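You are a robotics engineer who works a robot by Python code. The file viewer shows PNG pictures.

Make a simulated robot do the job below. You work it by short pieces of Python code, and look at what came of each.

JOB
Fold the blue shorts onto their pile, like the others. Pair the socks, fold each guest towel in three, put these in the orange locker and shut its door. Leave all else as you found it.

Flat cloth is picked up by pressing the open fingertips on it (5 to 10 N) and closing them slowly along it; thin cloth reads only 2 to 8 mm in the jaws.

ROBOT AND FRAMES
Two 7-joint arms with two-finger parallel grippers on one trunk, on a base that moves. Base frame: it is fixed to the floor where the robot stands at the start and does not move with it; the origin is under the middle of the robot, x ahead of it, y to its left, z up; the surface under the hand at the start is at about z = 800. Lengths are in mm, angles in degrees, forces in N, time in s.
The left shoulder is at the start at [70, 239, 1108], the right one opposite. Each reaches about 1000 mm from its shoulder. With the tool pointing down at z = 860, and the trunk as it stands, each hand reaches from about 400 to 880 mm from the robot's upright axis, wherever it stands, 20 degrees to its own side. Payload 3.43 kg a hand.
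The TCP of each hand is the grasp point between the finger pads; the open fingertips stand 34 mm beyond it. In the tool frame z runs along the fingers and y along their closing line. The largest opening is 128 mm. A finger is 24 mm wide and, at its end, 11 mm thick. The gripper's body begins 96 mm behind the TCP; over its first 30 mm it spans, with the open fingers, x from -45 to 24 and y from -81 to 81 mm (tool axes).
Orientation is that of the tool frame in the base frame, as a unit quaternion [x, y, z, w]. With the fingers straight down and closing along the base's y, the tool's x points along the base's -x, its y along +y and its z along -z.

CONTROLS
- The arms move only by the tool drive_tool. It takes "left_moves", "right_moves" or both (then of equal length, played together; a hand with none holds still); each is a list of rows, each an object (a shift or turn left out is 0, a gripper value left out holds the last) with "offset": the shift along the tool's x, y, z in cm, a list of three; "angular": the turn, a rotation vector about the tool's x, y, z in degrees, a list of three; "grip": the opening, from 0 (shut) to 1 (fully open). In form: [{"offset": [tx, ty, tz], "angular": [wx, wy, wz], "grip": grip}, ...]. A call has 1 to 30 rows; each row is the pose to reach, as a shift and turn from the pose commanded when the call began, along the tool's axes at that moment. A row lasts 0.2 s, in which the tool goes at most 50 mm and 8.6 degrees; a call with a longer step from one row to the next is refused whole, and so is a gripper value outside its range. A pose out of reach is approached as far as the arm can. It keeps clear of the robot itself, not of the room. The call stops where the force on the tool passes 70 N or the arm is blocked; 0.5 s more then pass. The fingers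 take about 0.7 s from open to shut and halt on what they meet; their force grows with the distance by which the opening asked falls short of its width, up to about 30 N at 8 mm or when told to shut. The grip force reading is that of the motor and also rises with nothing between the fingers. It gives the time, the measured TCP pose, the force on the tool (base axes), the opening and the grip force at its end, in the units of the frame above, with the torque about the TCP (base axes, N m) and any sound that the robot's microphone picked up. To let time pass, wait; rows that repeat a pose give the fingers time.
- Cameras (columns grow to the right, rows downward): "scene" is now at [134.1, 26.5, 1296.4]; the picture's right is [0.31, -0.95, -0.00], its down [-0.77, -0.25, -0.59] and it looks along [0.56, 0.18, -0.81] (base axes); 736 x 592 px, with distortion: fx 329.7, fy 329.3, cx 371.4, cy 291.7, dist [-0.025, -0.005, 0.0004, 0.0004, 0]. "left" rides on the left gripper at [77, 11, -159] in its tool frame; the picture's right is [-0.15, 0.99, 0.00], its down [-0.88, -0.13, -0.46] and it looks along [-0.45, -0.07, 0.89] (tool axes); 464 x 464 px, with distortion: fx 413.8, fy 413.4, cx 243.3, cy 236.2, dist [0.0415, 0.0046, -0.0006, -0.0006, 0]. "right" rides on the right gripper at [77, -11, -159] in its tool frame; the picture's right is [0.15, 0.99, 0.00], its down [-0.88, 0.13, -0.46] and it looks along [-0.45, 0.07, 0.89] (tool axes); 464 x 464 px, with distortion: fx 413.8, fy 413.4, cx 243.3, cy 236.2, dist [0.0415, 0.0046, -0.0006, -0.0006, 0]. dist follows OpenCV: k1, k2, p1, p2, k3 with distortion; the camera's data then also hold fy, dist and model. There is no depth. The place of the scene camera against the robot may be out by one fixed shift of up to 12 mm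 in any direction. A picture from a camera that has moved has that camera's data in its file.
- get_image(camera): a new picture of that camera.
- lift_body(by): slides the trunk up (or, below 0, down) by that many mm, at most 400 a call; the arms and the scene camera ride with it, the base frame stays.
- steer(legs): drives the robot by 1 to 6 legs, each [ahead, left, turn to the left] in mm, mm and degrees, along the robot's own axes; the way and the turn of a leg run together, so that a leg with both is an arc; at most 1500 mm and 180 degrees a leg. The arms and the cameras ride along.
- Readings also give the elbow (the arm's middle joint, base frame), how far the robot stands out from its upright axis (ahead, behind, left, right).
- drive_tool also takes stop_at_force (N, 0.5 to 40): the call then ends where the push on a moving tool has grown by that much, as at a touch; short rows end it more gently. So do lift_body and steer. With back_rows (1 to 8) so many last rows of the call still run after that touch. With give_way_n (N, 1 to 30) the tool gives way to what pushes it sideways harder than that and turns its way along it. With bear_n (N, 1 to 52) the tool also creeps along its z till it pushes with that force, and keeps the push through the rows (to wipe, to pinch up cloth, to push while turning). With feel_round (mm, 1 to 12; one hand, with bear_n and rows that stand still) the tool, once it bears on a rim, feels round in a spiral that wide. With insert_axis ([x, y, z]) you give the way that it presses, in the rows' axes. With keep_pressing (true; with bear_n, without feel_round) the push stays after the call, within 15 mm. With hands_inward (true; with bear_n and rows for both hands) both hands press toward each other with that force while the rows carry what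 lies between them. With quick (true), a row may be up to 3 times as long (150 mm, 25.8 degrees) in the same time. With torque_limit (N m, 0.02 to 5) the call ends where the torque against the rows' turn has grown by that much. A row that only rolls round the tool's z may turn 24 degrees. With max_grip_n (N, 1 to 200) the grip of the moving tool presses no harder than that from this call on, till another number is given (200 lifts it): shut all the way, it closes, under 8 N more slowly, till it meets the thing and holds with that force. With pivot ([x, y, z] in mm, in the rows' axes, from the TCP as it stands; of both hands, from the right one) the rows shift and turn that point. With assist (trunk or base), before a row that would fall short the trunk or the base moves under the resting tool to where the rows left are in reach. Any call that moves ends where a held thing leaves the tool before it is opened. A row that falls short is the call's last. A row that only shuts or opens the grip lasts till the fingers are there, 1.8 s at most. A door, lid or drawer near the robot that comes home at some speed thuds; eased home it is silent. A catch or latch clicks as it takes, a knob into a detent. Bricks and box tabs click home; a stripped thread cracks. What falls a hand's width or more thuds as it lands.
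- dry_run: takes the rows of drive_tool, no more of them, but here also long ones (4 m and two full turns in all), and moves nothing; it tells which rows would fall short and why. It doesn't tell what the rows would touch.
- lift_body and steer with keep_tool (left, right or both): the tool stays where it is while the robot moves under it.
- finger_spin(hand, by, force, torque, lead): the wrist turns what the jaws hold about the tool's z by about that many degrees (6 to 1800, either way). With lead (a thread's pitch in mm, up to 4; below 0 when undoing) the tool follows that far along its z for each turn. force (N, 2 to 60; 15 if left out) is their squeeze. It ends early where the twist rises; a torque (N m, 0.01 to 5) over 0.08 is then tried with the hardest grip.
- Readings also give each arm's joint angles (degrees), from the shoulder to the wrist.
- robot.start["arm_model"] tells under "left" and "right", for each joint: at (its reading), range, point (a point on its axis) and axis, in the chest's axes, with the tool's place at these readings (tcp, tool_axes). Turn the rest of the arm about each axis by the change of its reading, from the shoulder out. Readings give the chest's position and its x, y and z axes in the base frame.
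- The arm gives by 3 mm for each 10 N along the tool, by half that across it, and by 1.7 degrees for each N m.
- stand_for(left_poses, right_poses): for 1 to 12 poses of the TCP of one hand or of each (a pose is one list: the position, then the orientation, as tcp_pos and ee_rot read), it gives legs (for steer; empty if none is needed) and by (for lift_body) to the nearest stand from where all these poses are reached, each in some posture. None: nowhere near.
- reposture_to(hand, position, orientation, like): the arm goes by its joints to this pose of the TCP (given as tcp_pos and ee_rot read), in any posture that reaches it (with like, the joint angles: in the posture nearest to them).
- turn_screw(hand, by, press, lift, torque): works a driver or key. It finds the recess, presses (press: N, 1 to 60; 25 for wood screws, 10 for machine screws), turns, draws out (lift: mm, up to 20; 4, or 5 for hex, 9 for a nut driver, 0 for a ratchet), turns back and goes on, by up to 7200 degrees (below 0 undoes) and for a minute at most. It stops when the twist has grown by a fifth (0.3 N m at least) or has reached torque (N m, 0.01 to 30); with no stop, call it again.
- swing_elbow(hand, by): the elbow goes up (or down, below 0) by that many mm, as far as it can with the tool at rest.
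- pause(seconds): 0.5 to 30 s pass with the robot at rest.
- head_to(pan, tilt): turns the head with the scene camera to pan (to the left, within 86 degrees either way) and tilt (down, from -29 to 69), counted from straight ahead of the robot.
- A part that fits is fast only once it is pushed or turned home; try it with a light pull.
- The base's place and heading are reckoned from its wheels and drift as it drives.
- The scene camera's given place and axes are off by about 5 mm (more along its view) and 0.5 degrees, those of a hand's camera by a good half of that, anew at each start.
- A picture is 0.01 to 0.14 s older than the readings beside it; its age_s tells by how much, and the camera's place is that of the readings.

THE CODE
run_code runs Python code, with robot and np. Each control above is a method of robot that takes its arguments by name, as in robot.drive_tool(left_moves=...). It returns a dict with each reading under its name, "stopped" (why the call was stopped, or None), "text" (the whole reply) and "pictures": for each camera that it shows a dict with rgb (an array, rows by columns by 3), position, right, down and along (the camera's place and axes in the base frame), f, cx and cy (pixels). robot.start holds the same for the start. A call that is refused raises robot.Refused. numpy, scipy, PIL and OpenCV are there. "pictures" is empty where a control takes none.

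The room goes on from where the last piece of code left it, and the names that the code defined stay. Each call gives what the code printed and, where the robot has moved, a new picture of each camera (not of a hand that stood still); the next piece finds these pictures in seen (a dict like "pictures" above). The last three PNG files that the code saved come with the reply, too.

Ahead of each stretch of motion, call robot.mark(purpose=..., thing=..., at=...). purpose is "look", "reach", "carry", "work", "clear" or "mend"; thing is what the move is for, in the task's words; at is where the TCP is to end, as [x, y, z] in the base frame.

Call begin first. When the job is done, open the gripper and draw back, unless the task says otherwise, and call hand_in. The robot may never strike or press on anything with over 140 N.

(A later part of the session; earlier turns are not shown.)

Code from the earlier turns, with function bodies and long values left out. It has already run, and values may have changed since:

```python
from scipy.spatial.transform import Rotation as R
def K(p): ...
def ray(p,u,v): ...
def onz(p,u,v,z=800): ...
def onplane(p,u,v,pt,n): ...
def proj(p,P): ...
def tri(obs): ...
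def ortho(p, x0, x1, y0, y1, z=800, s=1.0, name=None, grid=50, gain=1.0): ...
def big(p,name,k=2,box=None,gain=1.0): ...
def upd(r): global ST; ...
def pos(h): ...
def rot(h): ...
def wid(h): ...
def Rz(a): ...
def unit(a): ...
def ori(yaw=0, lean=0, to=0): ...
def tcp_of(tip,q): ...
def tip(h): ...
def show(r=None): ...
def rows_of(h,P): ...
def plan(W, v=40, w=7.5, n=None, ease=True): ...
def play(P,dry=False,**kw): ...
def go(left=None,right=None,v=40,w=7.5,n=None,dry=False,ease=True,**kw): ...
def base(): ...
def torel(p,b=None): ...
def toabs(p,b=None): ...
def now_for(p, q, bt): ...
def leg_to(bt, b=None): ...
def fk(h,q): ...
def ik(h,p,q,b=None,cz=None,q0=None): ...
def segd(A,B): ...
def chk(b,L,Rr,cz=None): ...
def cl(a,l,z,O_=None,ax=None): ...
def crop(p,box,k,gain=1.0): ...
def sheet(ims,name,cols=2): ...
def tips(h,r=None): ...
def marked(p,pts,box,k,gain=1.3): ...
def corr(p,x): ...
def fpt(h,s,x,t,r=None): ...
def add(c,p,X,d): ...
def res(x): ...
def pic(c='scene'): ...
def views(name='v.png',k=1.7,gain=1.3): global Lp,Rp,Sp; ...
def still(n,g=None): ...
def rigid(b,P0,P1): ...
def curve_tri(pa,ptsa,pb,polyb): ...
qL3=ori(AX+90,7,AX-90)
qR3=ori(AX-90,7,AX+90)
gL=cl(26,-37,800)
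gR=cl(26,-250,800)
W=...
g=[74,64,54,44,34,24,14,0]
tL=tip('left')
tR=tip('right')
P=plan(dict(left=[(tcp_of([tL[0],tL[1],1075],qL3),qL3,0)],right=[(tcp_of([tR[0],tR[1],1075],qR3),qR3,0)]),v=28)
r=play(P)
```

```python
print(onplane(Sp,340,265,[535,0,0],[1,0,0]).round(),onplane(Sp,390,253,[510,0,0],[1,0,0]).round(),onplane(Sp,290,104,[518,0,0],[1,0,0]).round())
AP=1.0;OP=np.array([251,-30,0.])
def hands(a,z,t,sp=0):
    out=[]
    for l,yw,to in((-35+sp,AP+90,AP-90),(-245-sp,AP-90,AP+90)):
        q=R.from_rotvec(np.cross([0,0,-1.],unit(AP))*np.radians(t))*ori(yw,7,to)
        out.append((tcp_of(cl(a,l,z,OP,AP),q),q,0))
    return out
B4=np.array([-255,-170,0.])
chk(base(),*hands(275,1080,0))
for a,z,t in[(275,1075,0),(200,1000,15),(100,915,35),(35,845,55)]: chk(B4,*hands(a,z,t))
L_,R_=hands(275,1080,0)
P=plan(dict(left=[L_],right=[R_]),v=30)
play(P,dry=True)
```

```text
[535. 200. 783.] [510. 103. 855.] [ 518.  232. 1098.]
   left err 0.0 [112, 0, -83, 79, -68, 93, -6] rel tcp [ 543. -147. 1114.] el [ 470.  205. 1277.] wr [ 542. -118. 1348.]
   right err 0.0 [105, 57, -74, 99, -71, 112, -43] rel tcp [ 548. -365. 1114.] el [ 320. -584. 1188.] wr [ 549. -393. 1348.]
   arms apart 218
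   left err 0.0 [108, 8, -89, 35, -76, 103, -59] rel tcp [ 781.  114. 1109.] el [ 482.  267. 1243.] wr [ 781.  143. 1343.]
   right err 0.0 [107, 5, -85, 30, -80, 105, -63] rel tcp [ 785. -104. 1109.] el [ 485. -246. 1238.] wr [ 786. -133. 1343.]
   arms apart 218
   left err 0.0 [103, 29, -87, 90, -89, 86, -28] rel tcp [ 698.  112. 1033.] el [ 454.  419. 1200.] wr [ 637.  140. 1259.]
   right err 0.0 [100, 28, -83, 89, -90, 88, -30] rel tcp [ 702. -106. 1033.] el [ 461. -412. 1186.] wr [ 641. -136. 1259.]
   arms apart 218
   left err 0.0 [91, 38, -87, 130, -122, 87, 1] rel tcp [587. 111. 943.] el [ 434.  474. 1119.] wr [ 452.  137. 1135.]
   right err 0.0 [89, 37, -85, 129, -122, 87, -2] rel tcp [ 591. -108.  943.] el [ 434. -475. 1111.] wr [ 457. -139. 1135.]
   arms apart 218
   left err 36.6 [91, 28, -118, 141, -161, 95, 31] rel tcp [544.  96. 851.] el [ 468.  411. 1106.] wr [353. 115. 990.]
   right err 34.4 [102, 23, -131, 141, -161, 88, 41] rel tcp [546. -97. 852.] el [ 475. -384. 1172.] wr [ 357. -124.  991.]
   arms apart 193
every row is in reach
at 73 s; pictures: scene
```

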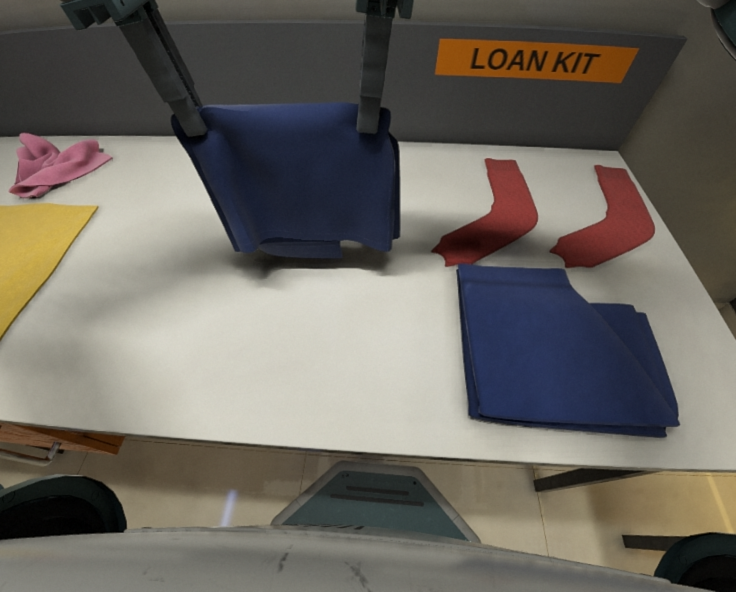

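```python
B4=np.array([-305,-170,0.])
for a,z,t in[(290,1080,18),(35,845,48)]: chk(B4,*hands(a,z,t))
L_,R_=hands(290,1080,18)
P=plan(dict(left=[L_],right=[R_]),v=30)
for h in P: P[h]=[(p,q_,None) for p,q_,g in P[h]]
r=play(P);show()
r=upd(robot.steer(legs=[leg_to(B4)],keep_tool='both'));show()
views();big(Sp,'a.png',gain=1.5,k=4,box=(230,60,560,330))
```

```text
left err 0.0 [108, 13, -90, 46, -85, 86, -56] rel tcp [ 836.  114. 1112.] el [ 479.  300. 1243.] wr [ 763.  142. 1335.]
   right err 0.0 [106, 11, -86, 43, -87, 88, -59] rel tcp [ 840. -104. 1112.] el [ 483. -287. 1235.] wr [ 768. -134. 1335.]
   arms apart 218
   left err 0.0 [78, 37, -94, 138, -153, 92, 8] rel tcp [566. 109. 868.] el [ 427.  471. 1034.] wr [ 392.  135. 1024.]
   right err 0.0 [78, 38, -94, 138, -153, 90, 6] rel tcp [ 570. -109.  868.] el [ 424. -478. 1034.] wr [ 397. -141. 1024.]
   arms apart 218
t 77.2 stopped None base [-14.9, 95.2, -0.5] chest z 1108.1
  left tcp [532.3, -56.6, 1113.2] tip [ 542.8  -60.7 1081.1] z [ 0.31 -0.12 -0.94] F [0.1, -0.6, -1.1] w 7.3 16.3 q [116, 1, -85, 91, -83, 88, 2] el [441.0, 310.0, 1297.0]
  right tcp [536.2, -274.8, 1112.3] tip [ 546.5 -270.5 1080.2] z [ 0.3   0.13 -0.94] F [1.2, 1.5, -0.4] w 8.8 22.0 q [104, 64, -70, 111, -80, 101, -43] el [257.0, -516.0, 1171.0]
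  > left joints allow a turn about the tool's z of: [170.0, -170.0]
  > right joints allow a turn about the tool's z of: [210.0, -130.0]
t 85.8 stopped None base [-300.4, -173.5, -0.0] chest z 1107.4
  left tcp [531.9, -63.6, 1113.0] tip [ 542.5  -67.5 1080.9] z [ 0.31 -0.11 -0.94] F [0.7, -0.3, -0.7] w 7.3 16.9 q [108, 12, -87, 46, -87, 88, -55] el [171.0, 124.0, 1239.0]
  right tcp [536.0, -281.5, 1112.8] tip [ 546.4 -277.1 1080.7] z [ 0.31  0.13 -0.94] F [0.3, 1.4, 0.0] w 8.4 22.7 q [104, 11, -78, 44, -95, 91, -59] el [178.0, -463.0, 1221.0]
at 86 s; pictures: scene, right, left, v.png, a.png
```

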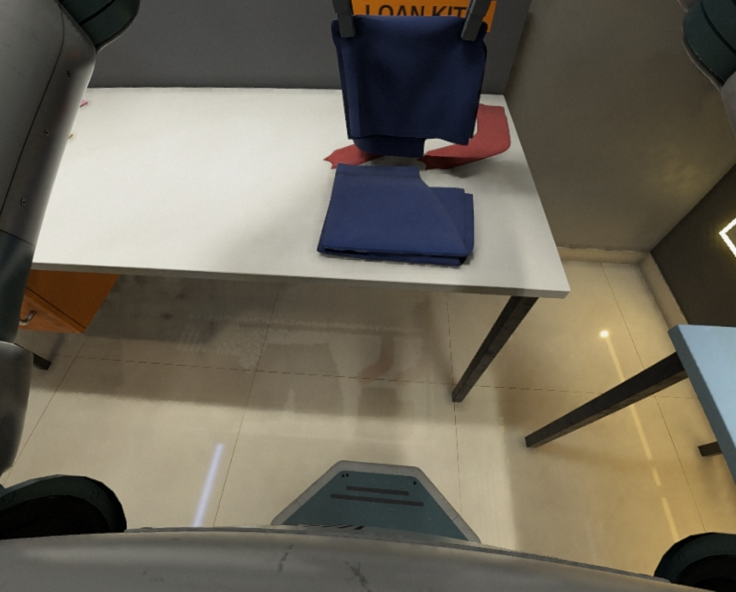

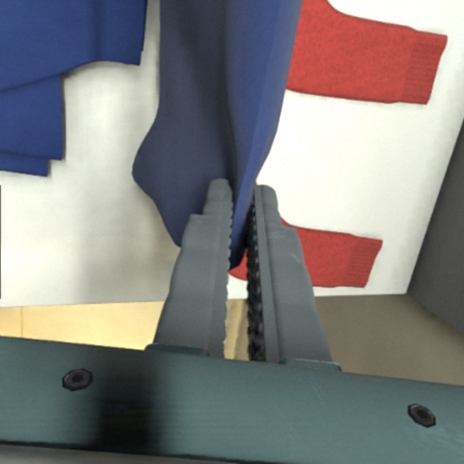

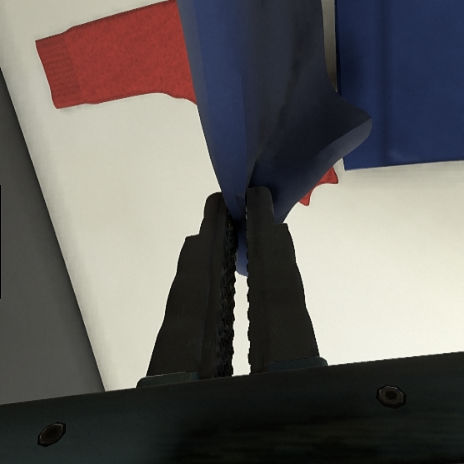

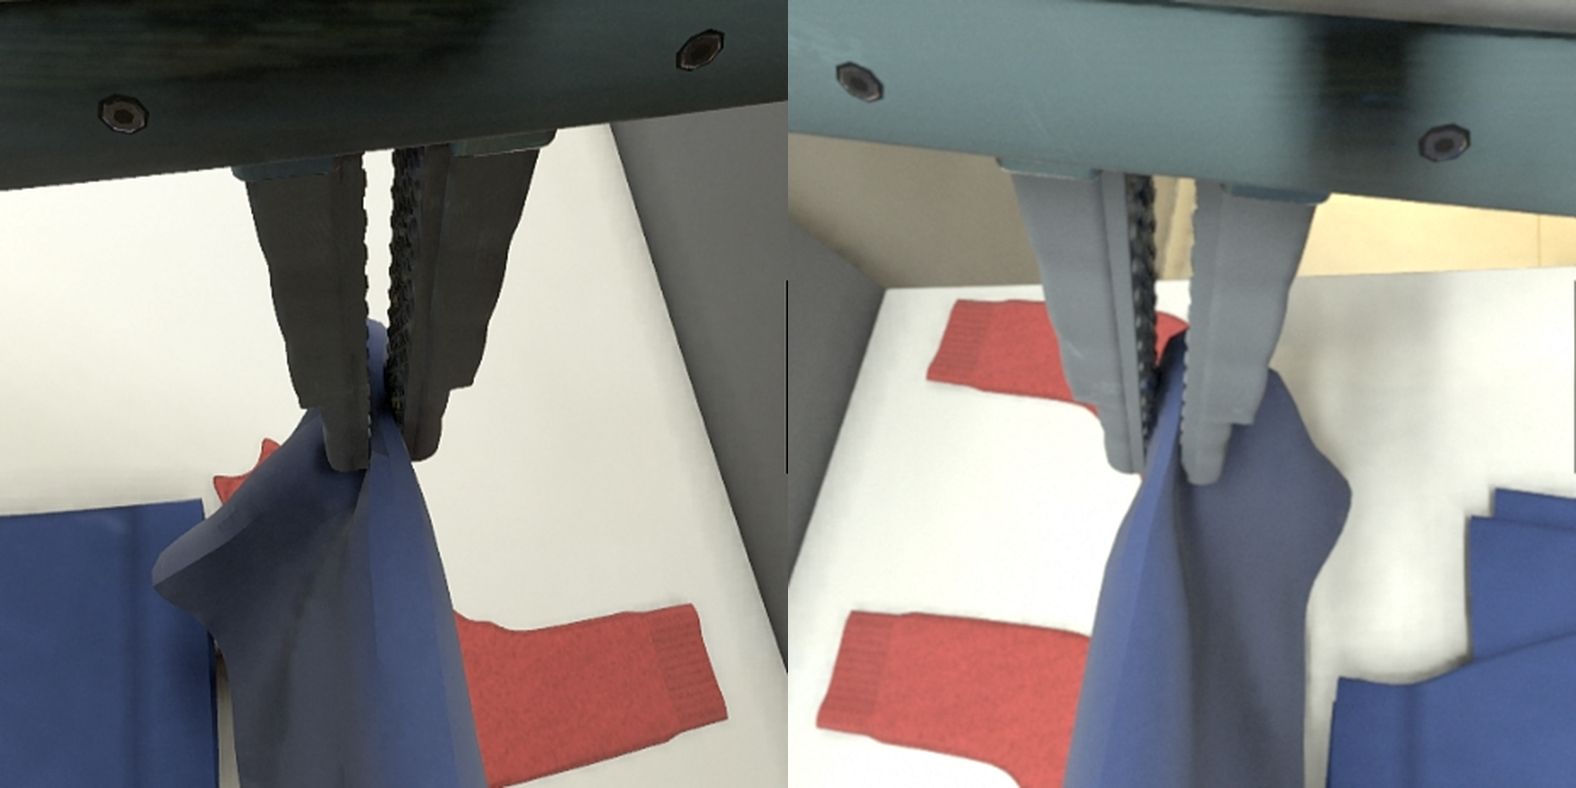

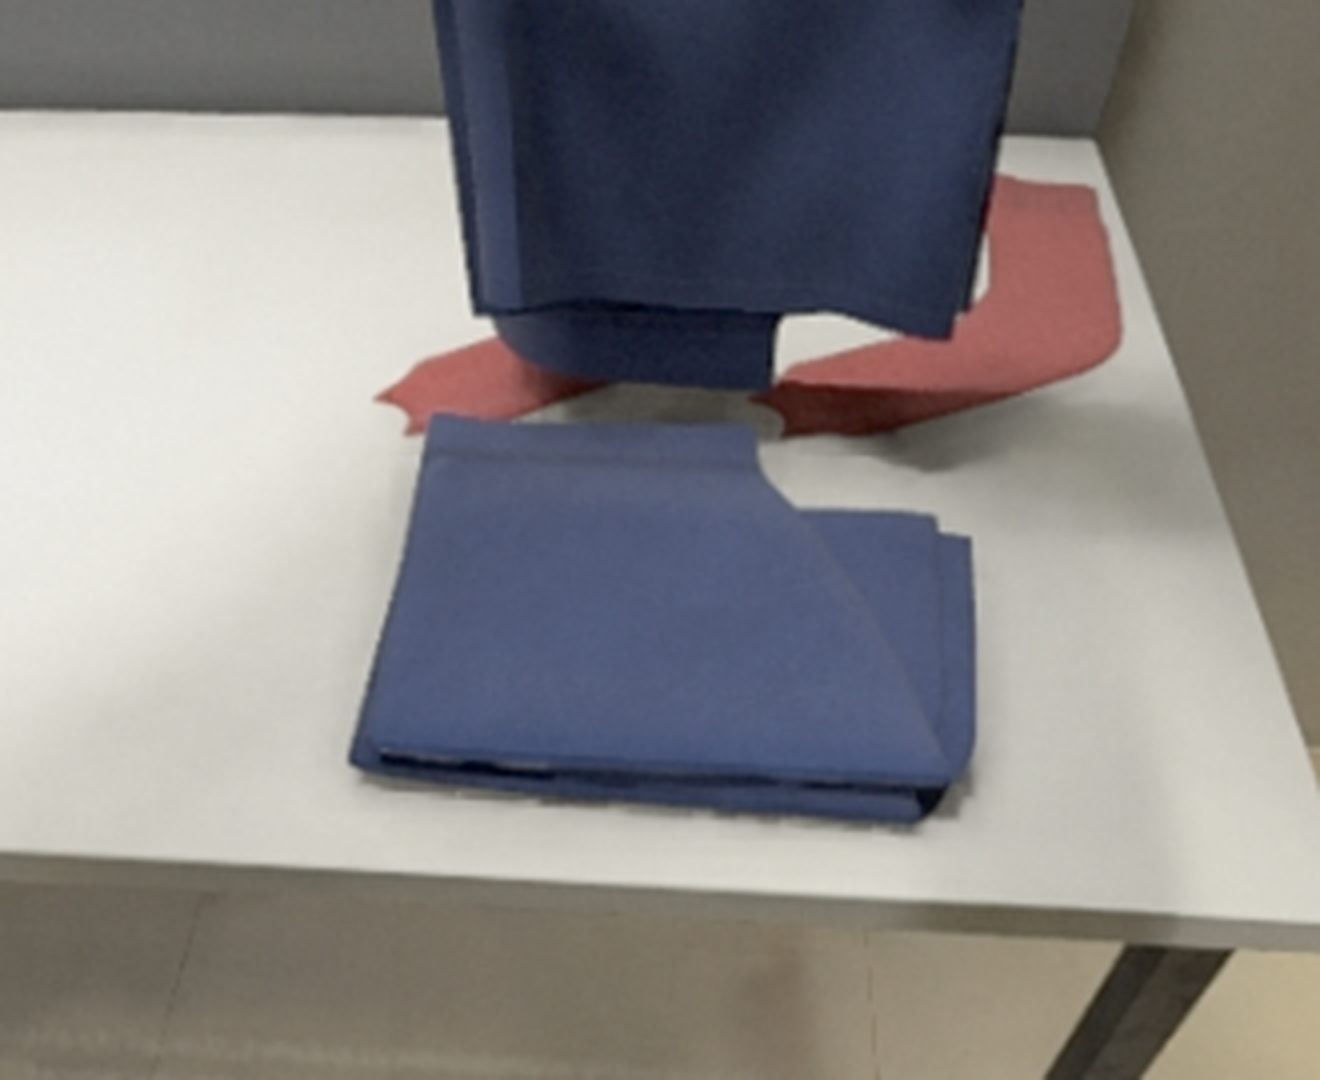

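```python
print('far L',tri([(Sp,337.5,163.3),(Lp,345,169)]))
print('far R',tri([(Sp,418.5,166.3),(Rp,140,65)]))
print('hem R',tri([(Sp,463,188.5),(Rp,65,158)]))
for z in(823,830):print('near',onz(Sp,324,246.5,z).round(),onz(Sp,466,254.5,z).round())
print('hang hem L',tri([(Sp,359,137),(Lp,373,124)]),'hem R',tri([(Sp,467,144),(Rp,133,172)]))
for x in(530,550,570):print(onplane(Sp,423,157,[x,0,0],[1,0,0]).round(),onplane(Sp,410,138,[x,0,0],[1,0,0]).round())
```

```text
far L (array([523.77075061, -27.78610617, 821.4777577 ]), [np.float64(0.10495912702801068), np.float64(0.10495912702800171)])
far R (array([ 520.45617311, -219.47243234,  825.7329961 ]), [np.float64(0.7043239535586745), np.float64(0.7043239535587286)])
hem R (array([ 456.39592738, -317.70344745,  818.86252422]), [np.float64(0.23854401166250722), np.float64(0.23854401166260777)])
near [256. -41. 823.] [ 257. -307.  823.]
near [249. -43. 830.] [ 251. -305.  830.]
hang hem L (array([490.6870637 , -83.66345602, 908.85988488]), [np.float64(2.0092762249206957), np.float64(2.009276224920714)]) hem R (array([ 514.1185919 , -312.13361486,  889.81401959]), [np.float64(3.2686377183115907), np.float64(3.268637718311531)])
[ 530. -227.  844.] [ 530. -193.  889.]
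[ 550. -229.  831.] [ 550. -194.  877.]
[ 570. -230.  819.] [ 570. -195.  866.]
at 86 s; pictures: none, as the robot has not moved
```

```python
AP=1.0;OP=np.array([252,-36.5,0.])
def hp(x,z,t): return hands(x-254,z,t)
print(hp(543,1081,18)[0][0],pos('left'),hp(543,1081,18)[1][0],pos('right'))
Wp=[hp(*w) for w in[(556,1060,21),(542,1036,23),(515,1013,25),(470,986,28),(430,962,31)]]
P=plan(dict(left=[w[0] for w in Wp],right=[w[1] for w in Wp]),v=16)
for h in P: P[h]=[(p,q_,None) for p,q_,g in P[h]]
r=play(P);show();views();big(Sp,'a.png',gain=1.7,k=4,box=(230,60,560,330))
```

```text
[ 531.06782798  -62.48999557 1113.0948945 ] [ 531.9  -63.6 1113. ] [ 534.87746343 -280.74386474 1113.0948945 ] [ 536.  -281.5 1112.8]
t 90.3 stopped None base [-300.4, -173.5, -0.0] chest z 1107.4
  left tcp [410.8, -64.7, 990.9] tip [428.1 -68.5 961.9] z [ 0.51 -0.11 -0.85] F [1.0, -1.0, 0.4] w 7.3 16.5 q [101, 32, -92, 102, -107, 75, -18] el [139.0, 267.0, 1180.0]
  right tcp [414.3, -283.4, 990.2] tip [ 431.6 -278.9  961.3] z [ 0.51  0.13 -0.85] F [1.6, 1.7, 1.0] w 8.4 22.6 q [94, 32, -82, 102, -111, 81, -23] el [145.0, -615.0, 1136.0]
  > left joints allow a turn about the tool's z of: [150.0, -210.0]
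  > right joints allow a turn about the tool's z of: [220.0, -150.0]
at 90 s; pictures: scene, right, left, v.png, a.png
```

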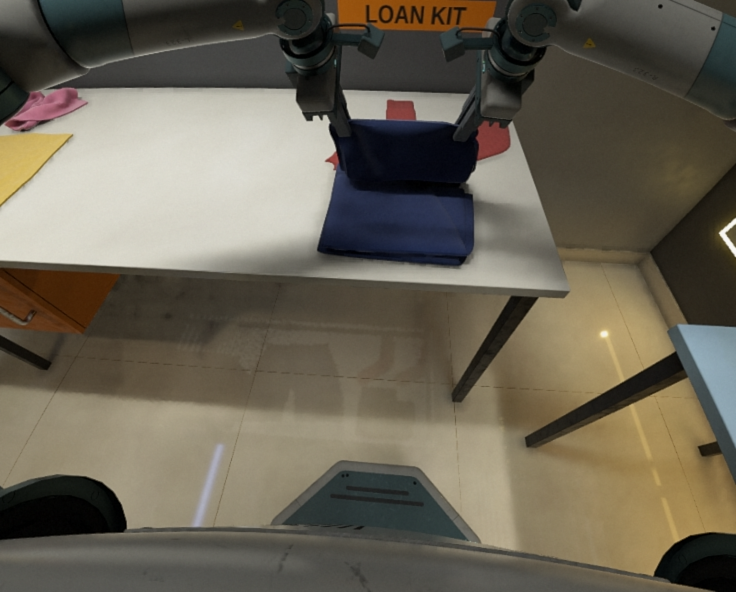

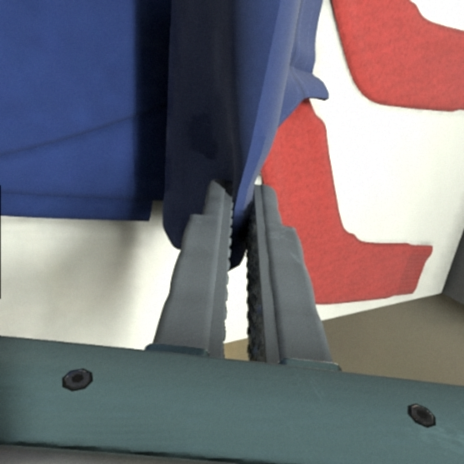

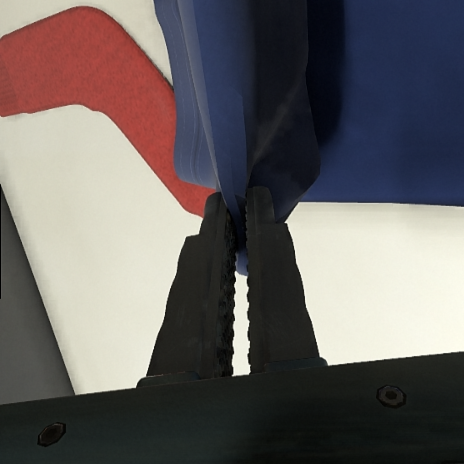

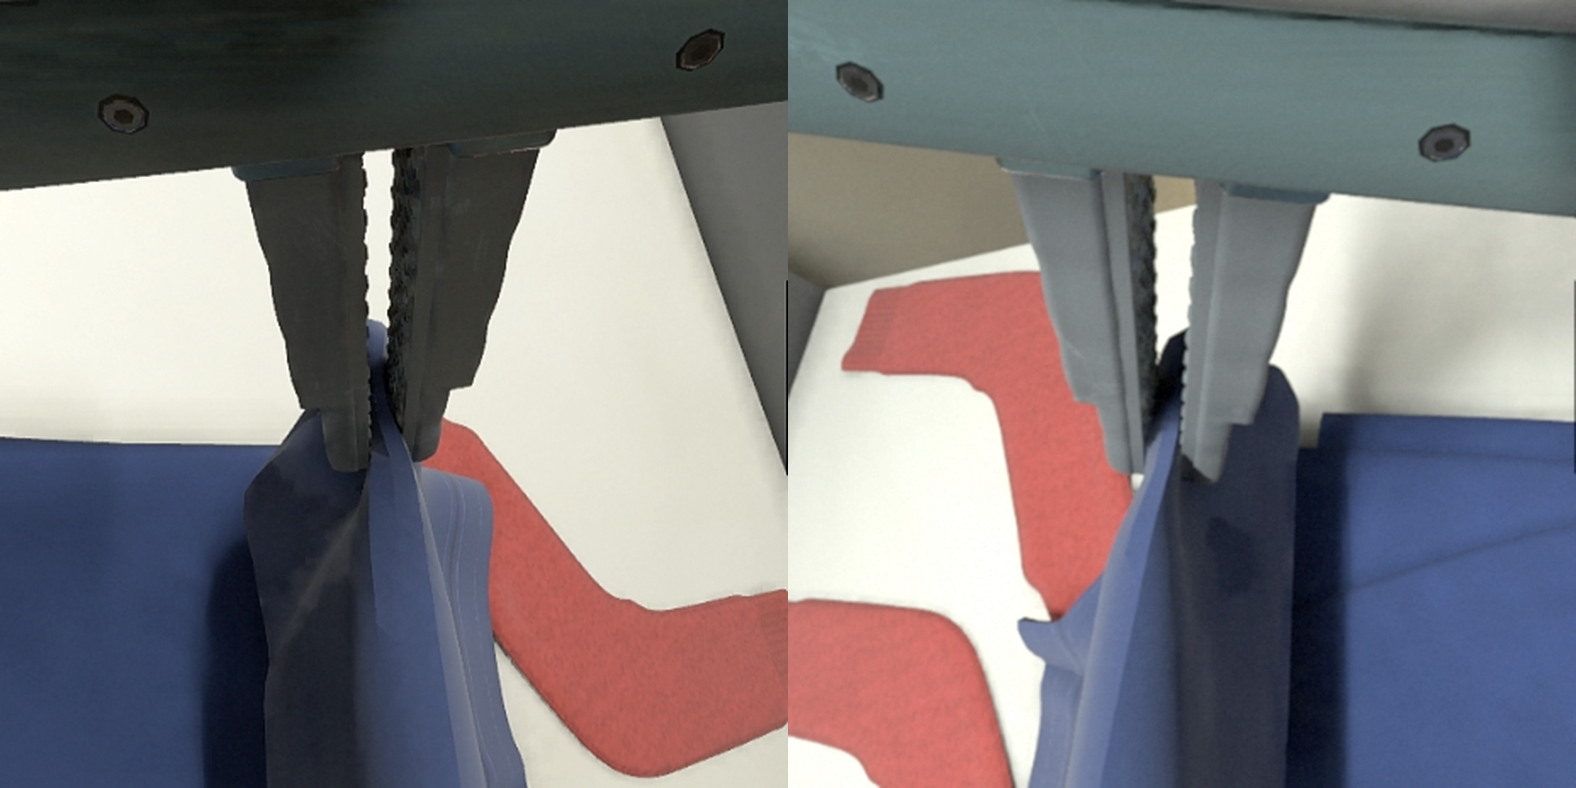

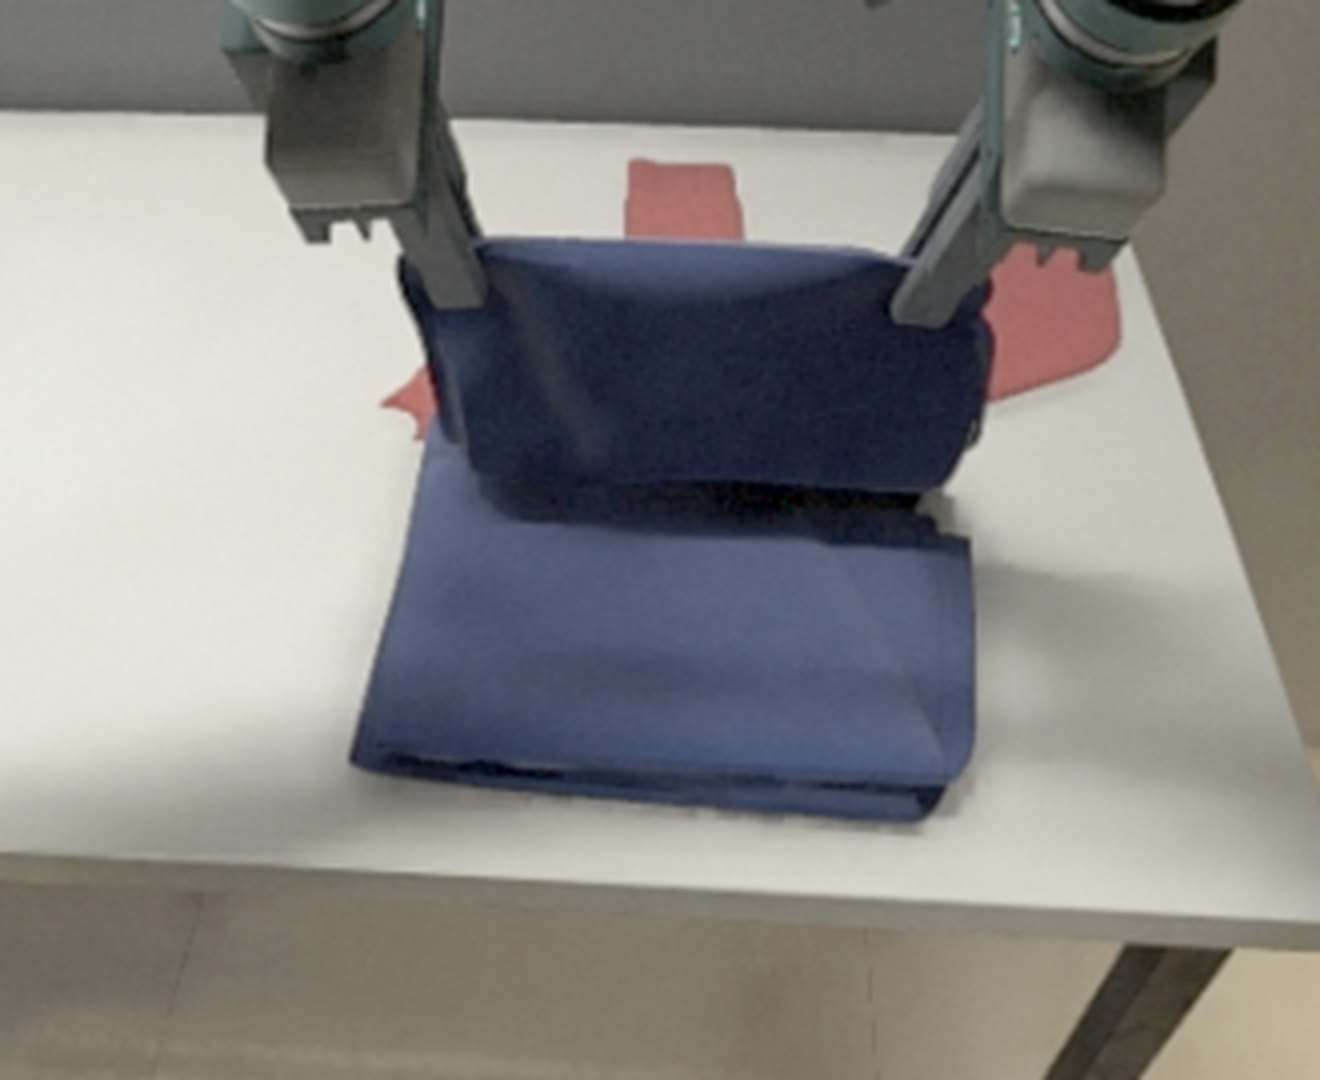

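```python
Wp=[hp(*w) for w in[(378,922,37),(322,872,44),(279,842,48)]]
P=plan(dict(left=[w[0] for w in Wp],right=[w[1] for w in Wp]),v=18)
for h in P: P[h]=[(p,q_,None) for p,q_,g in P[h]]
r=play(P);show();views();big(Sp,'a.png',gain=1.7,k=4,box=(230,100,560,330))
```

```text
t 93.8 stopped None base [-300.3, -173.5, -0.0] chest z 1107.9
  left tcp [253.8, -68.7, 865.7] tip [279.3 -72.2 843.4] z [ 0.75 -0.1  -0.65] F [4.7, -1.1, 5.0] w 7.3 17.1 q [86, 35, -104, 140, -153, 91, 18] el [135.0, 284.0, 1077.0]
  right tcp [257.0, -286.8, 865.3] tip [ 282.1 -282.3  842.8] z [ 0.74  0.13 -0.66] F [4.6, 1.1, 5.2] w 8.8 22.6 q [77, 39, -93, 140, -154, 91, 6] el [114.0, -654.0, 1029.0]
  > left joints allow a turn about the tool's z of: [230.0, -200.0]
  > right joints allow a turn about the tool's z of: [200.0, -220.0]
at 94 s; pictures: scene, right, left, v.png, a.png
```

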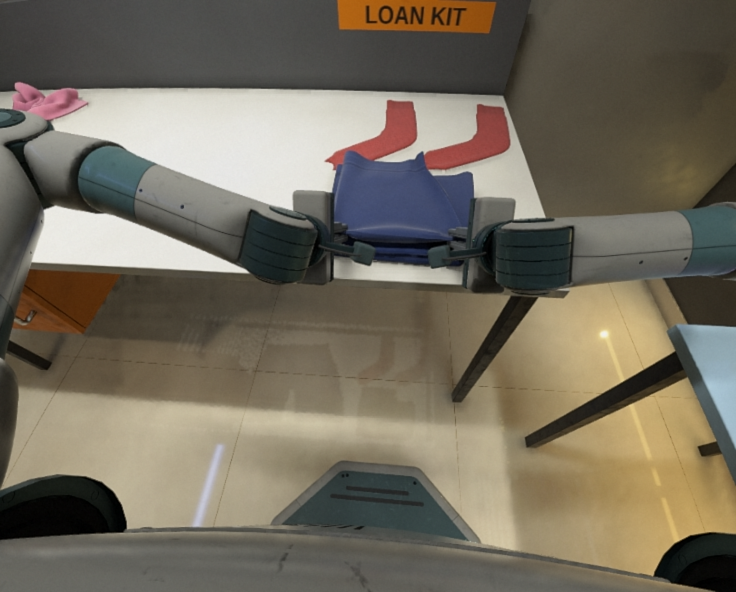

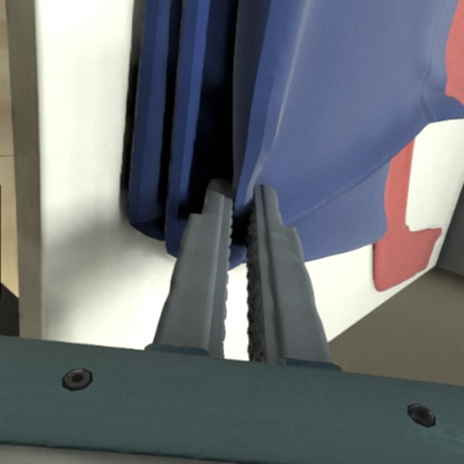

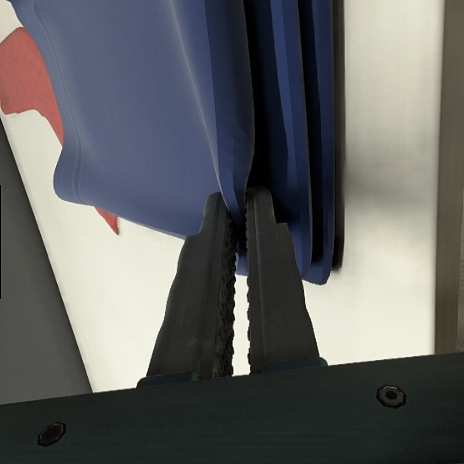

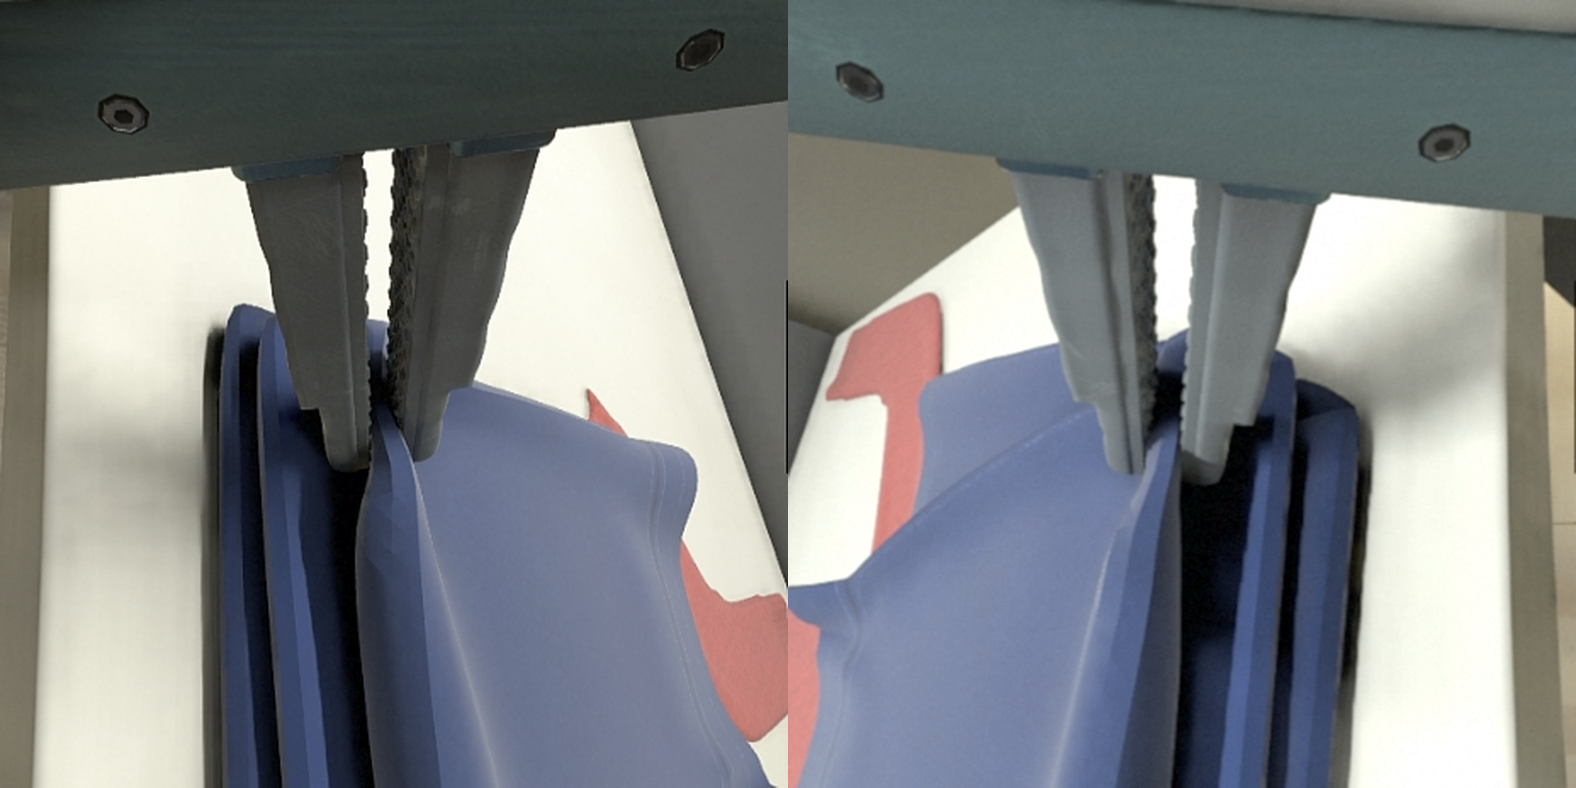

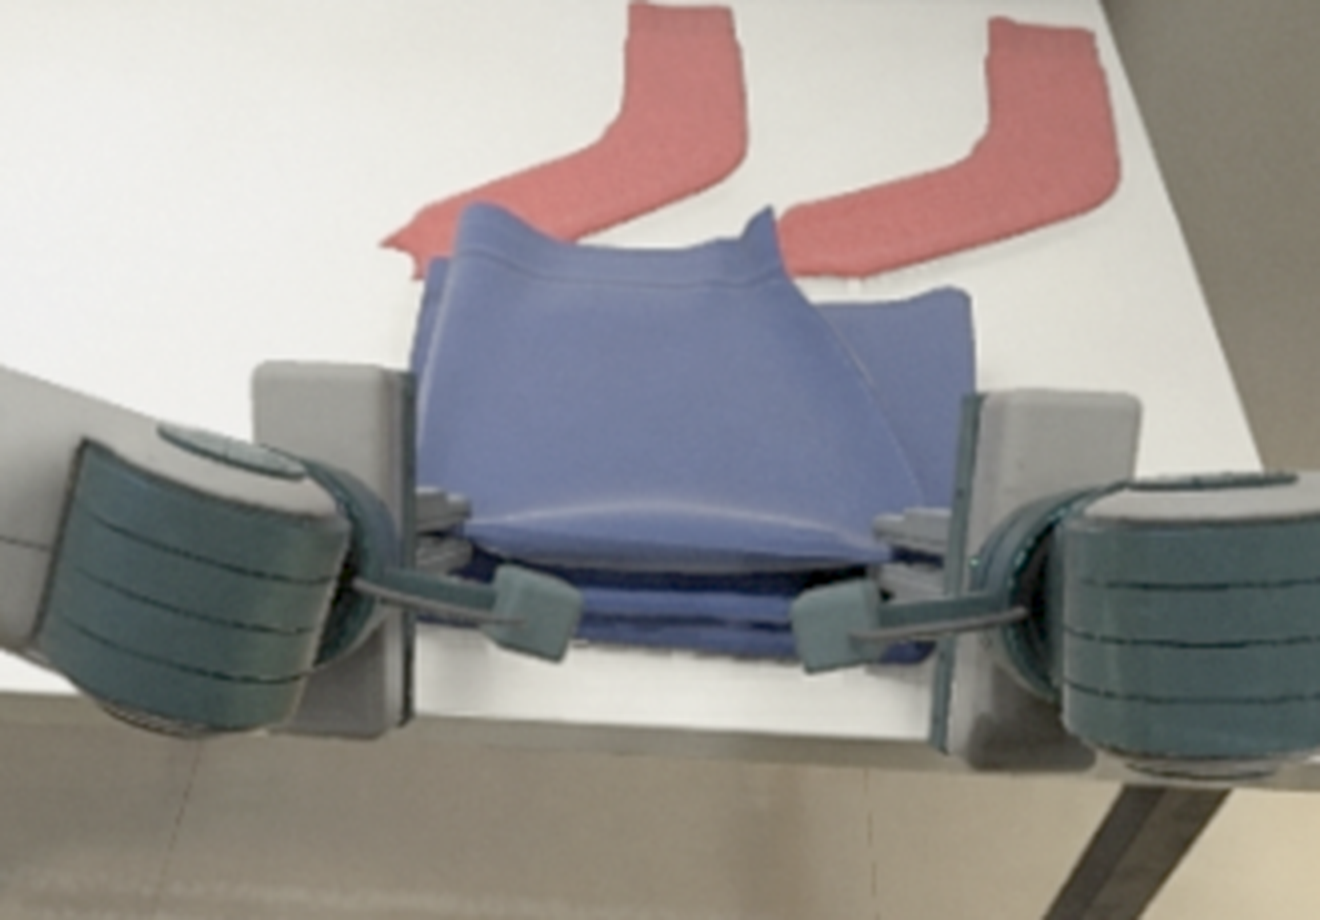

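```python
robot.mark(purpose='clear',thing='blue shorts',at=[215,-70,935])
P={'left':[],'right':[]}
for x,z,t,g in[(278,847,48,14),(277,852,48,22),(275,854,47,22),(266,860,45,22),(254,868,42,22),(243,880,38,22),(238,898,34,24),(240,915,30,26)]:
    a,b=hp(x,z,t);P['left'].append((a[0],a[1],g));P['right'].append((b[0],b[1],g))
r=play(P);show();views();big(Sp,'a.png',gain=1.7,k=4,box=(230,100,560,330))
```

```text
t 96.2 stopped None base [-300.4, -173.5, -0.0] chest z 1106.6
  left tcp [221.1, -67.1, 942.7] tip [237.8 -71.2 913.4] z [ 0.49 -0.12 -0.86] F [0.4, -0.4, 0.7] w 26.2 0.0 q [98, 37, -92, 137, -113, 86, 10] el [123.0, 299.0, 1160.0]
  right tcp [224.8, -286.3, 943.4] tip [ 241.4 -281.8  914.1] z [ 0.49  0.13 -0.86] F [0.9, 0.3, 1.7] w 24.8 0.1 q [89, 38, -81, 137, -114, 92, 4] el [123.0, -653.0, 1107.0]
  > left joints allow a turn about the tool's z of: [210.0, -170.0]
  > right joints allow a turn about the tool's z of: [180.0, -200.0]
at 96 s; pictures: scene, right, left, v.png, a.png
```

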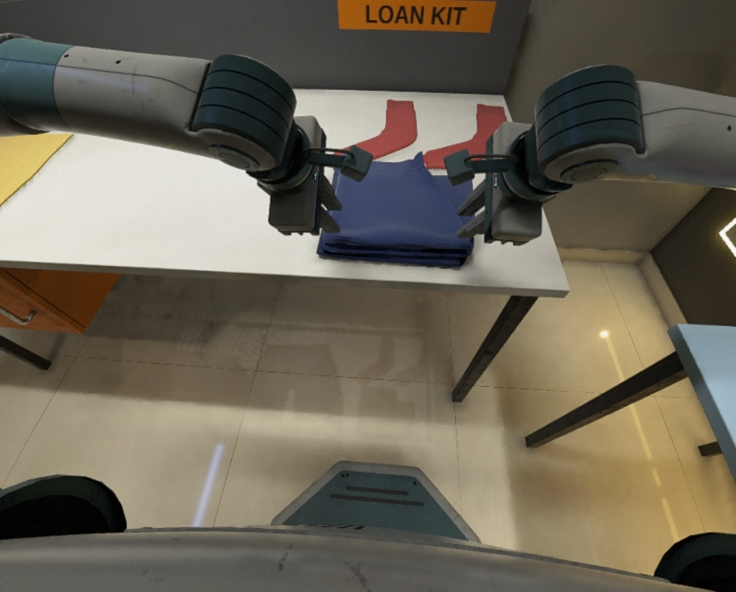

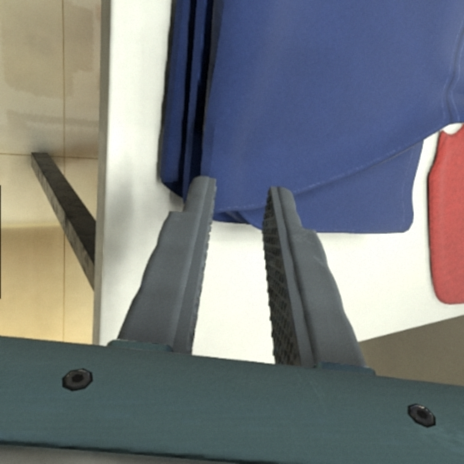

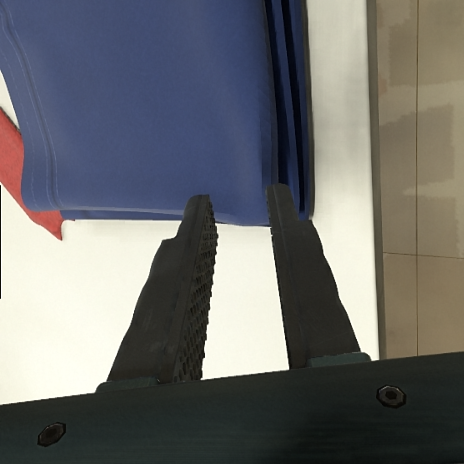

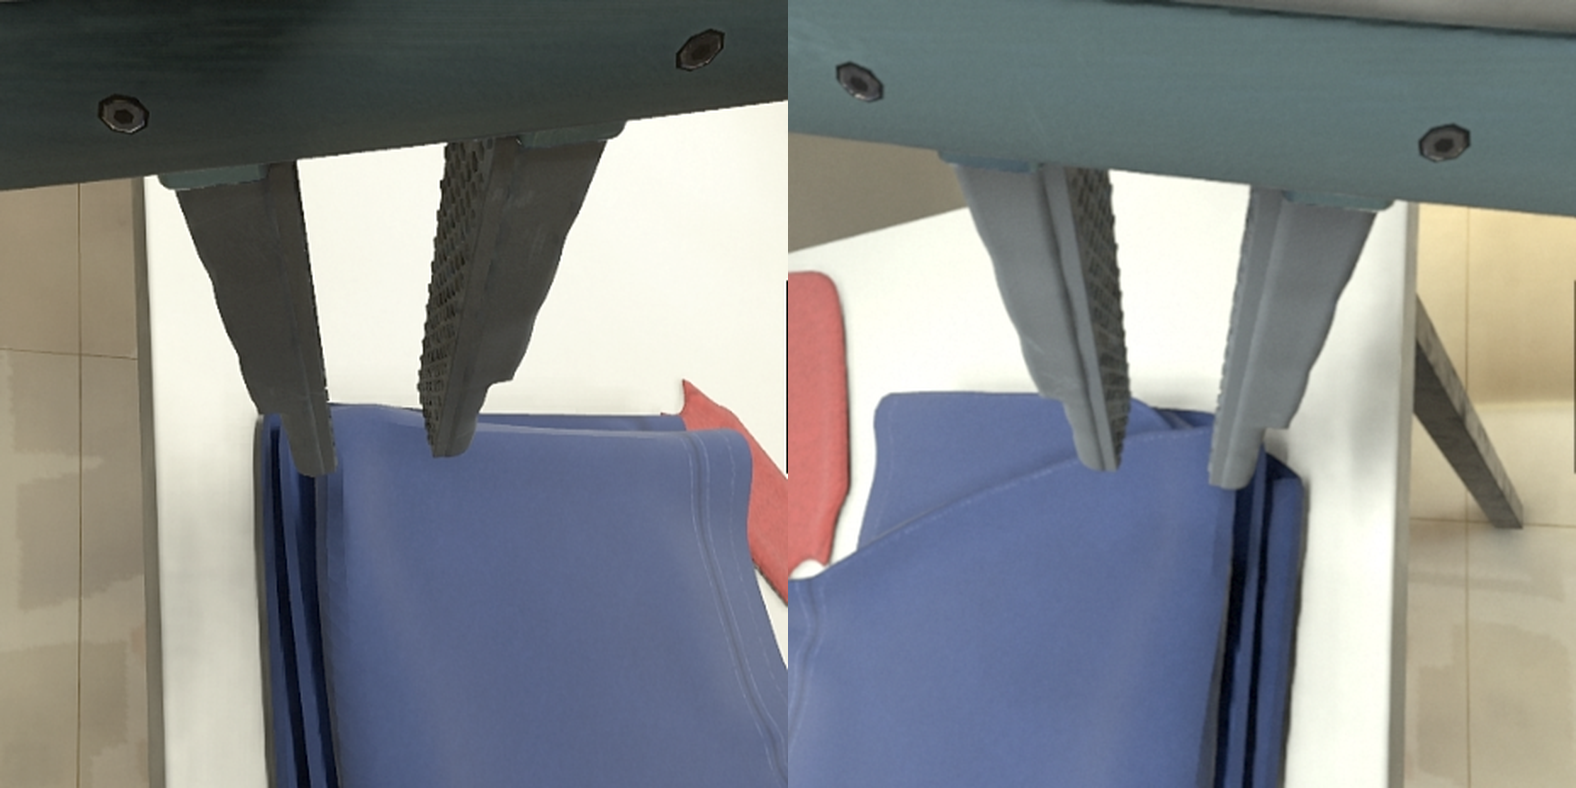

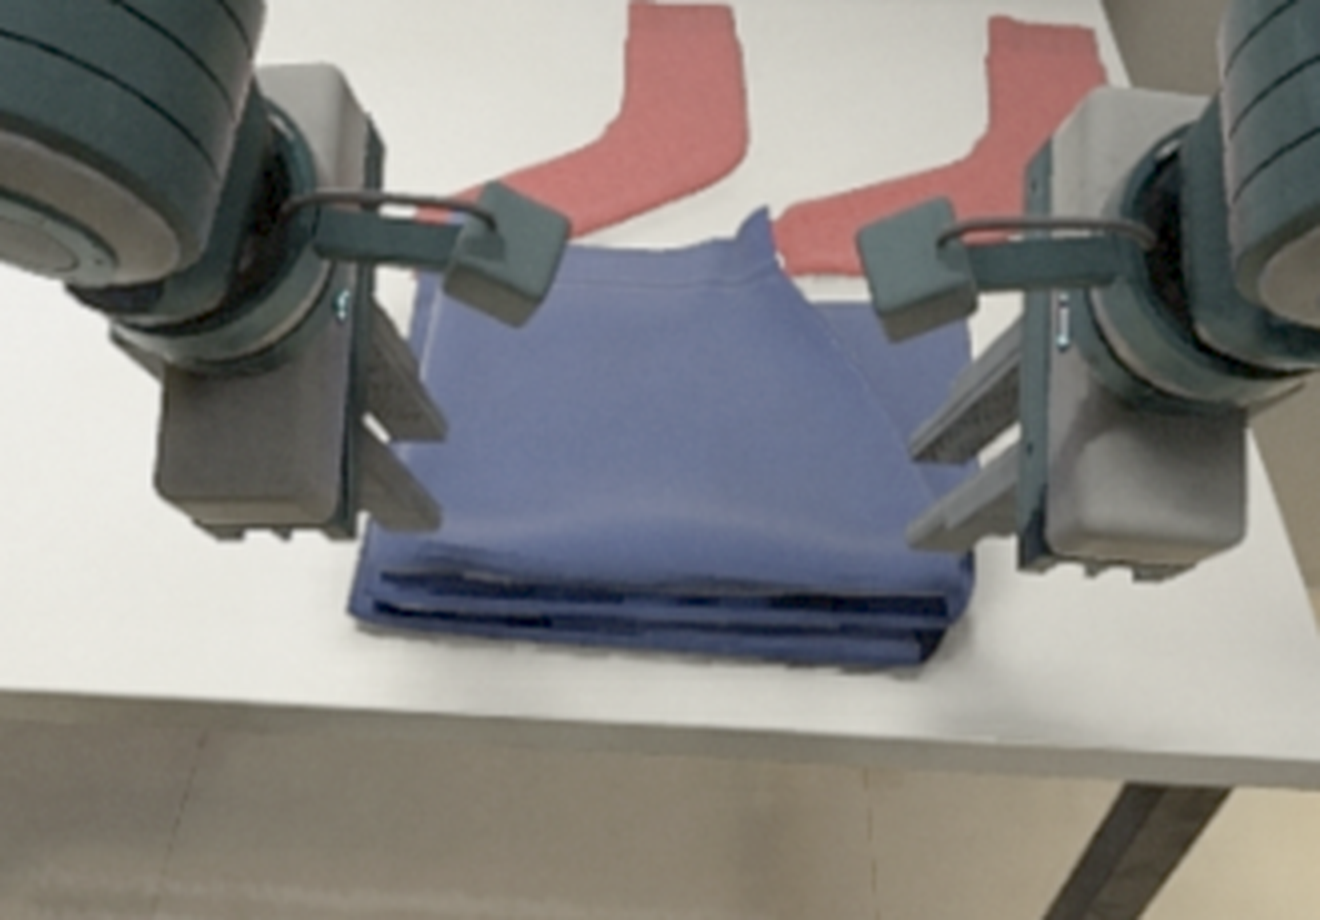

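```python
for z in(150,250): print(z,[torel(onz(Sp,u,v,z)).round()[:2].tolist() for u,v in[(340,461),(420,466),(272,524),(480,541)]])
print('leg foot',onz(Sp,457,402,0).round(),'junior corner',onz(Sp,679,325,800).round(),'far leg',onz(Sp,42,368,0).round())
print('locker',[onplane(Sp,u,v,[176,0,0],[1,0,0]).round() for u,v in[(81,332),(22,287)]],[onz(Sp,120,276,z).round() for z in(450,500)])
B5=np.array([45,-120,0.])
robot.mark(purpose='reach',thing='socks',at=[855,-418,838])
r=upd(robot.steer(legs=[leg_to(B5)]));show();views()
ortho(Sp,200,1000,-520,200,name='o.png',s=1.6,z=803,gain=1.2);
```

```text
150 [[278.0, 120.0], [285.0, -128.0], [98.0, 291.0], [108.0, -295.0]]
250 [[266.0, 110.0], [272.0, -116.0], [102.0, 266.0], [110.0, -269.0]]
leg foot [ 239. -461.    0.] junior corner [ 147. -669.  800.] far leg [ 224. 1271.    0.]
locker [array([176., 649., 516.]), array([176., 630., 726.])] [array([413., 709., 450.]), array([379., 656., 500.])]
t 99.2 stopped None base [41.1, -123.1, -0.2] chest z 1106.6
  left tcp [566.5, -18.1, 942.1] tip [583.1 -22.3 912.7] z [ 0.49 -0.12 -0.86] F [0.4, -0.2, 0.5] w 26.2 0.0 q [98, 37, -92, 137, -114, 86, 10] el [472.0, 348.0, 1159.0]
  right tcp [568.9, -237.4, 943.1] tip [ 585.6 -233.   913.8] z [ 0.49  0.13 -0.86] F [0.8, 0.5, 2.2] w 24.8 0.1 q [89, 38, -81, 137, -115, 92, 3] el [463.0, -603.0, 1107.0]
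at 99 s; pictures: scene, right, left, v.png, o.png
```

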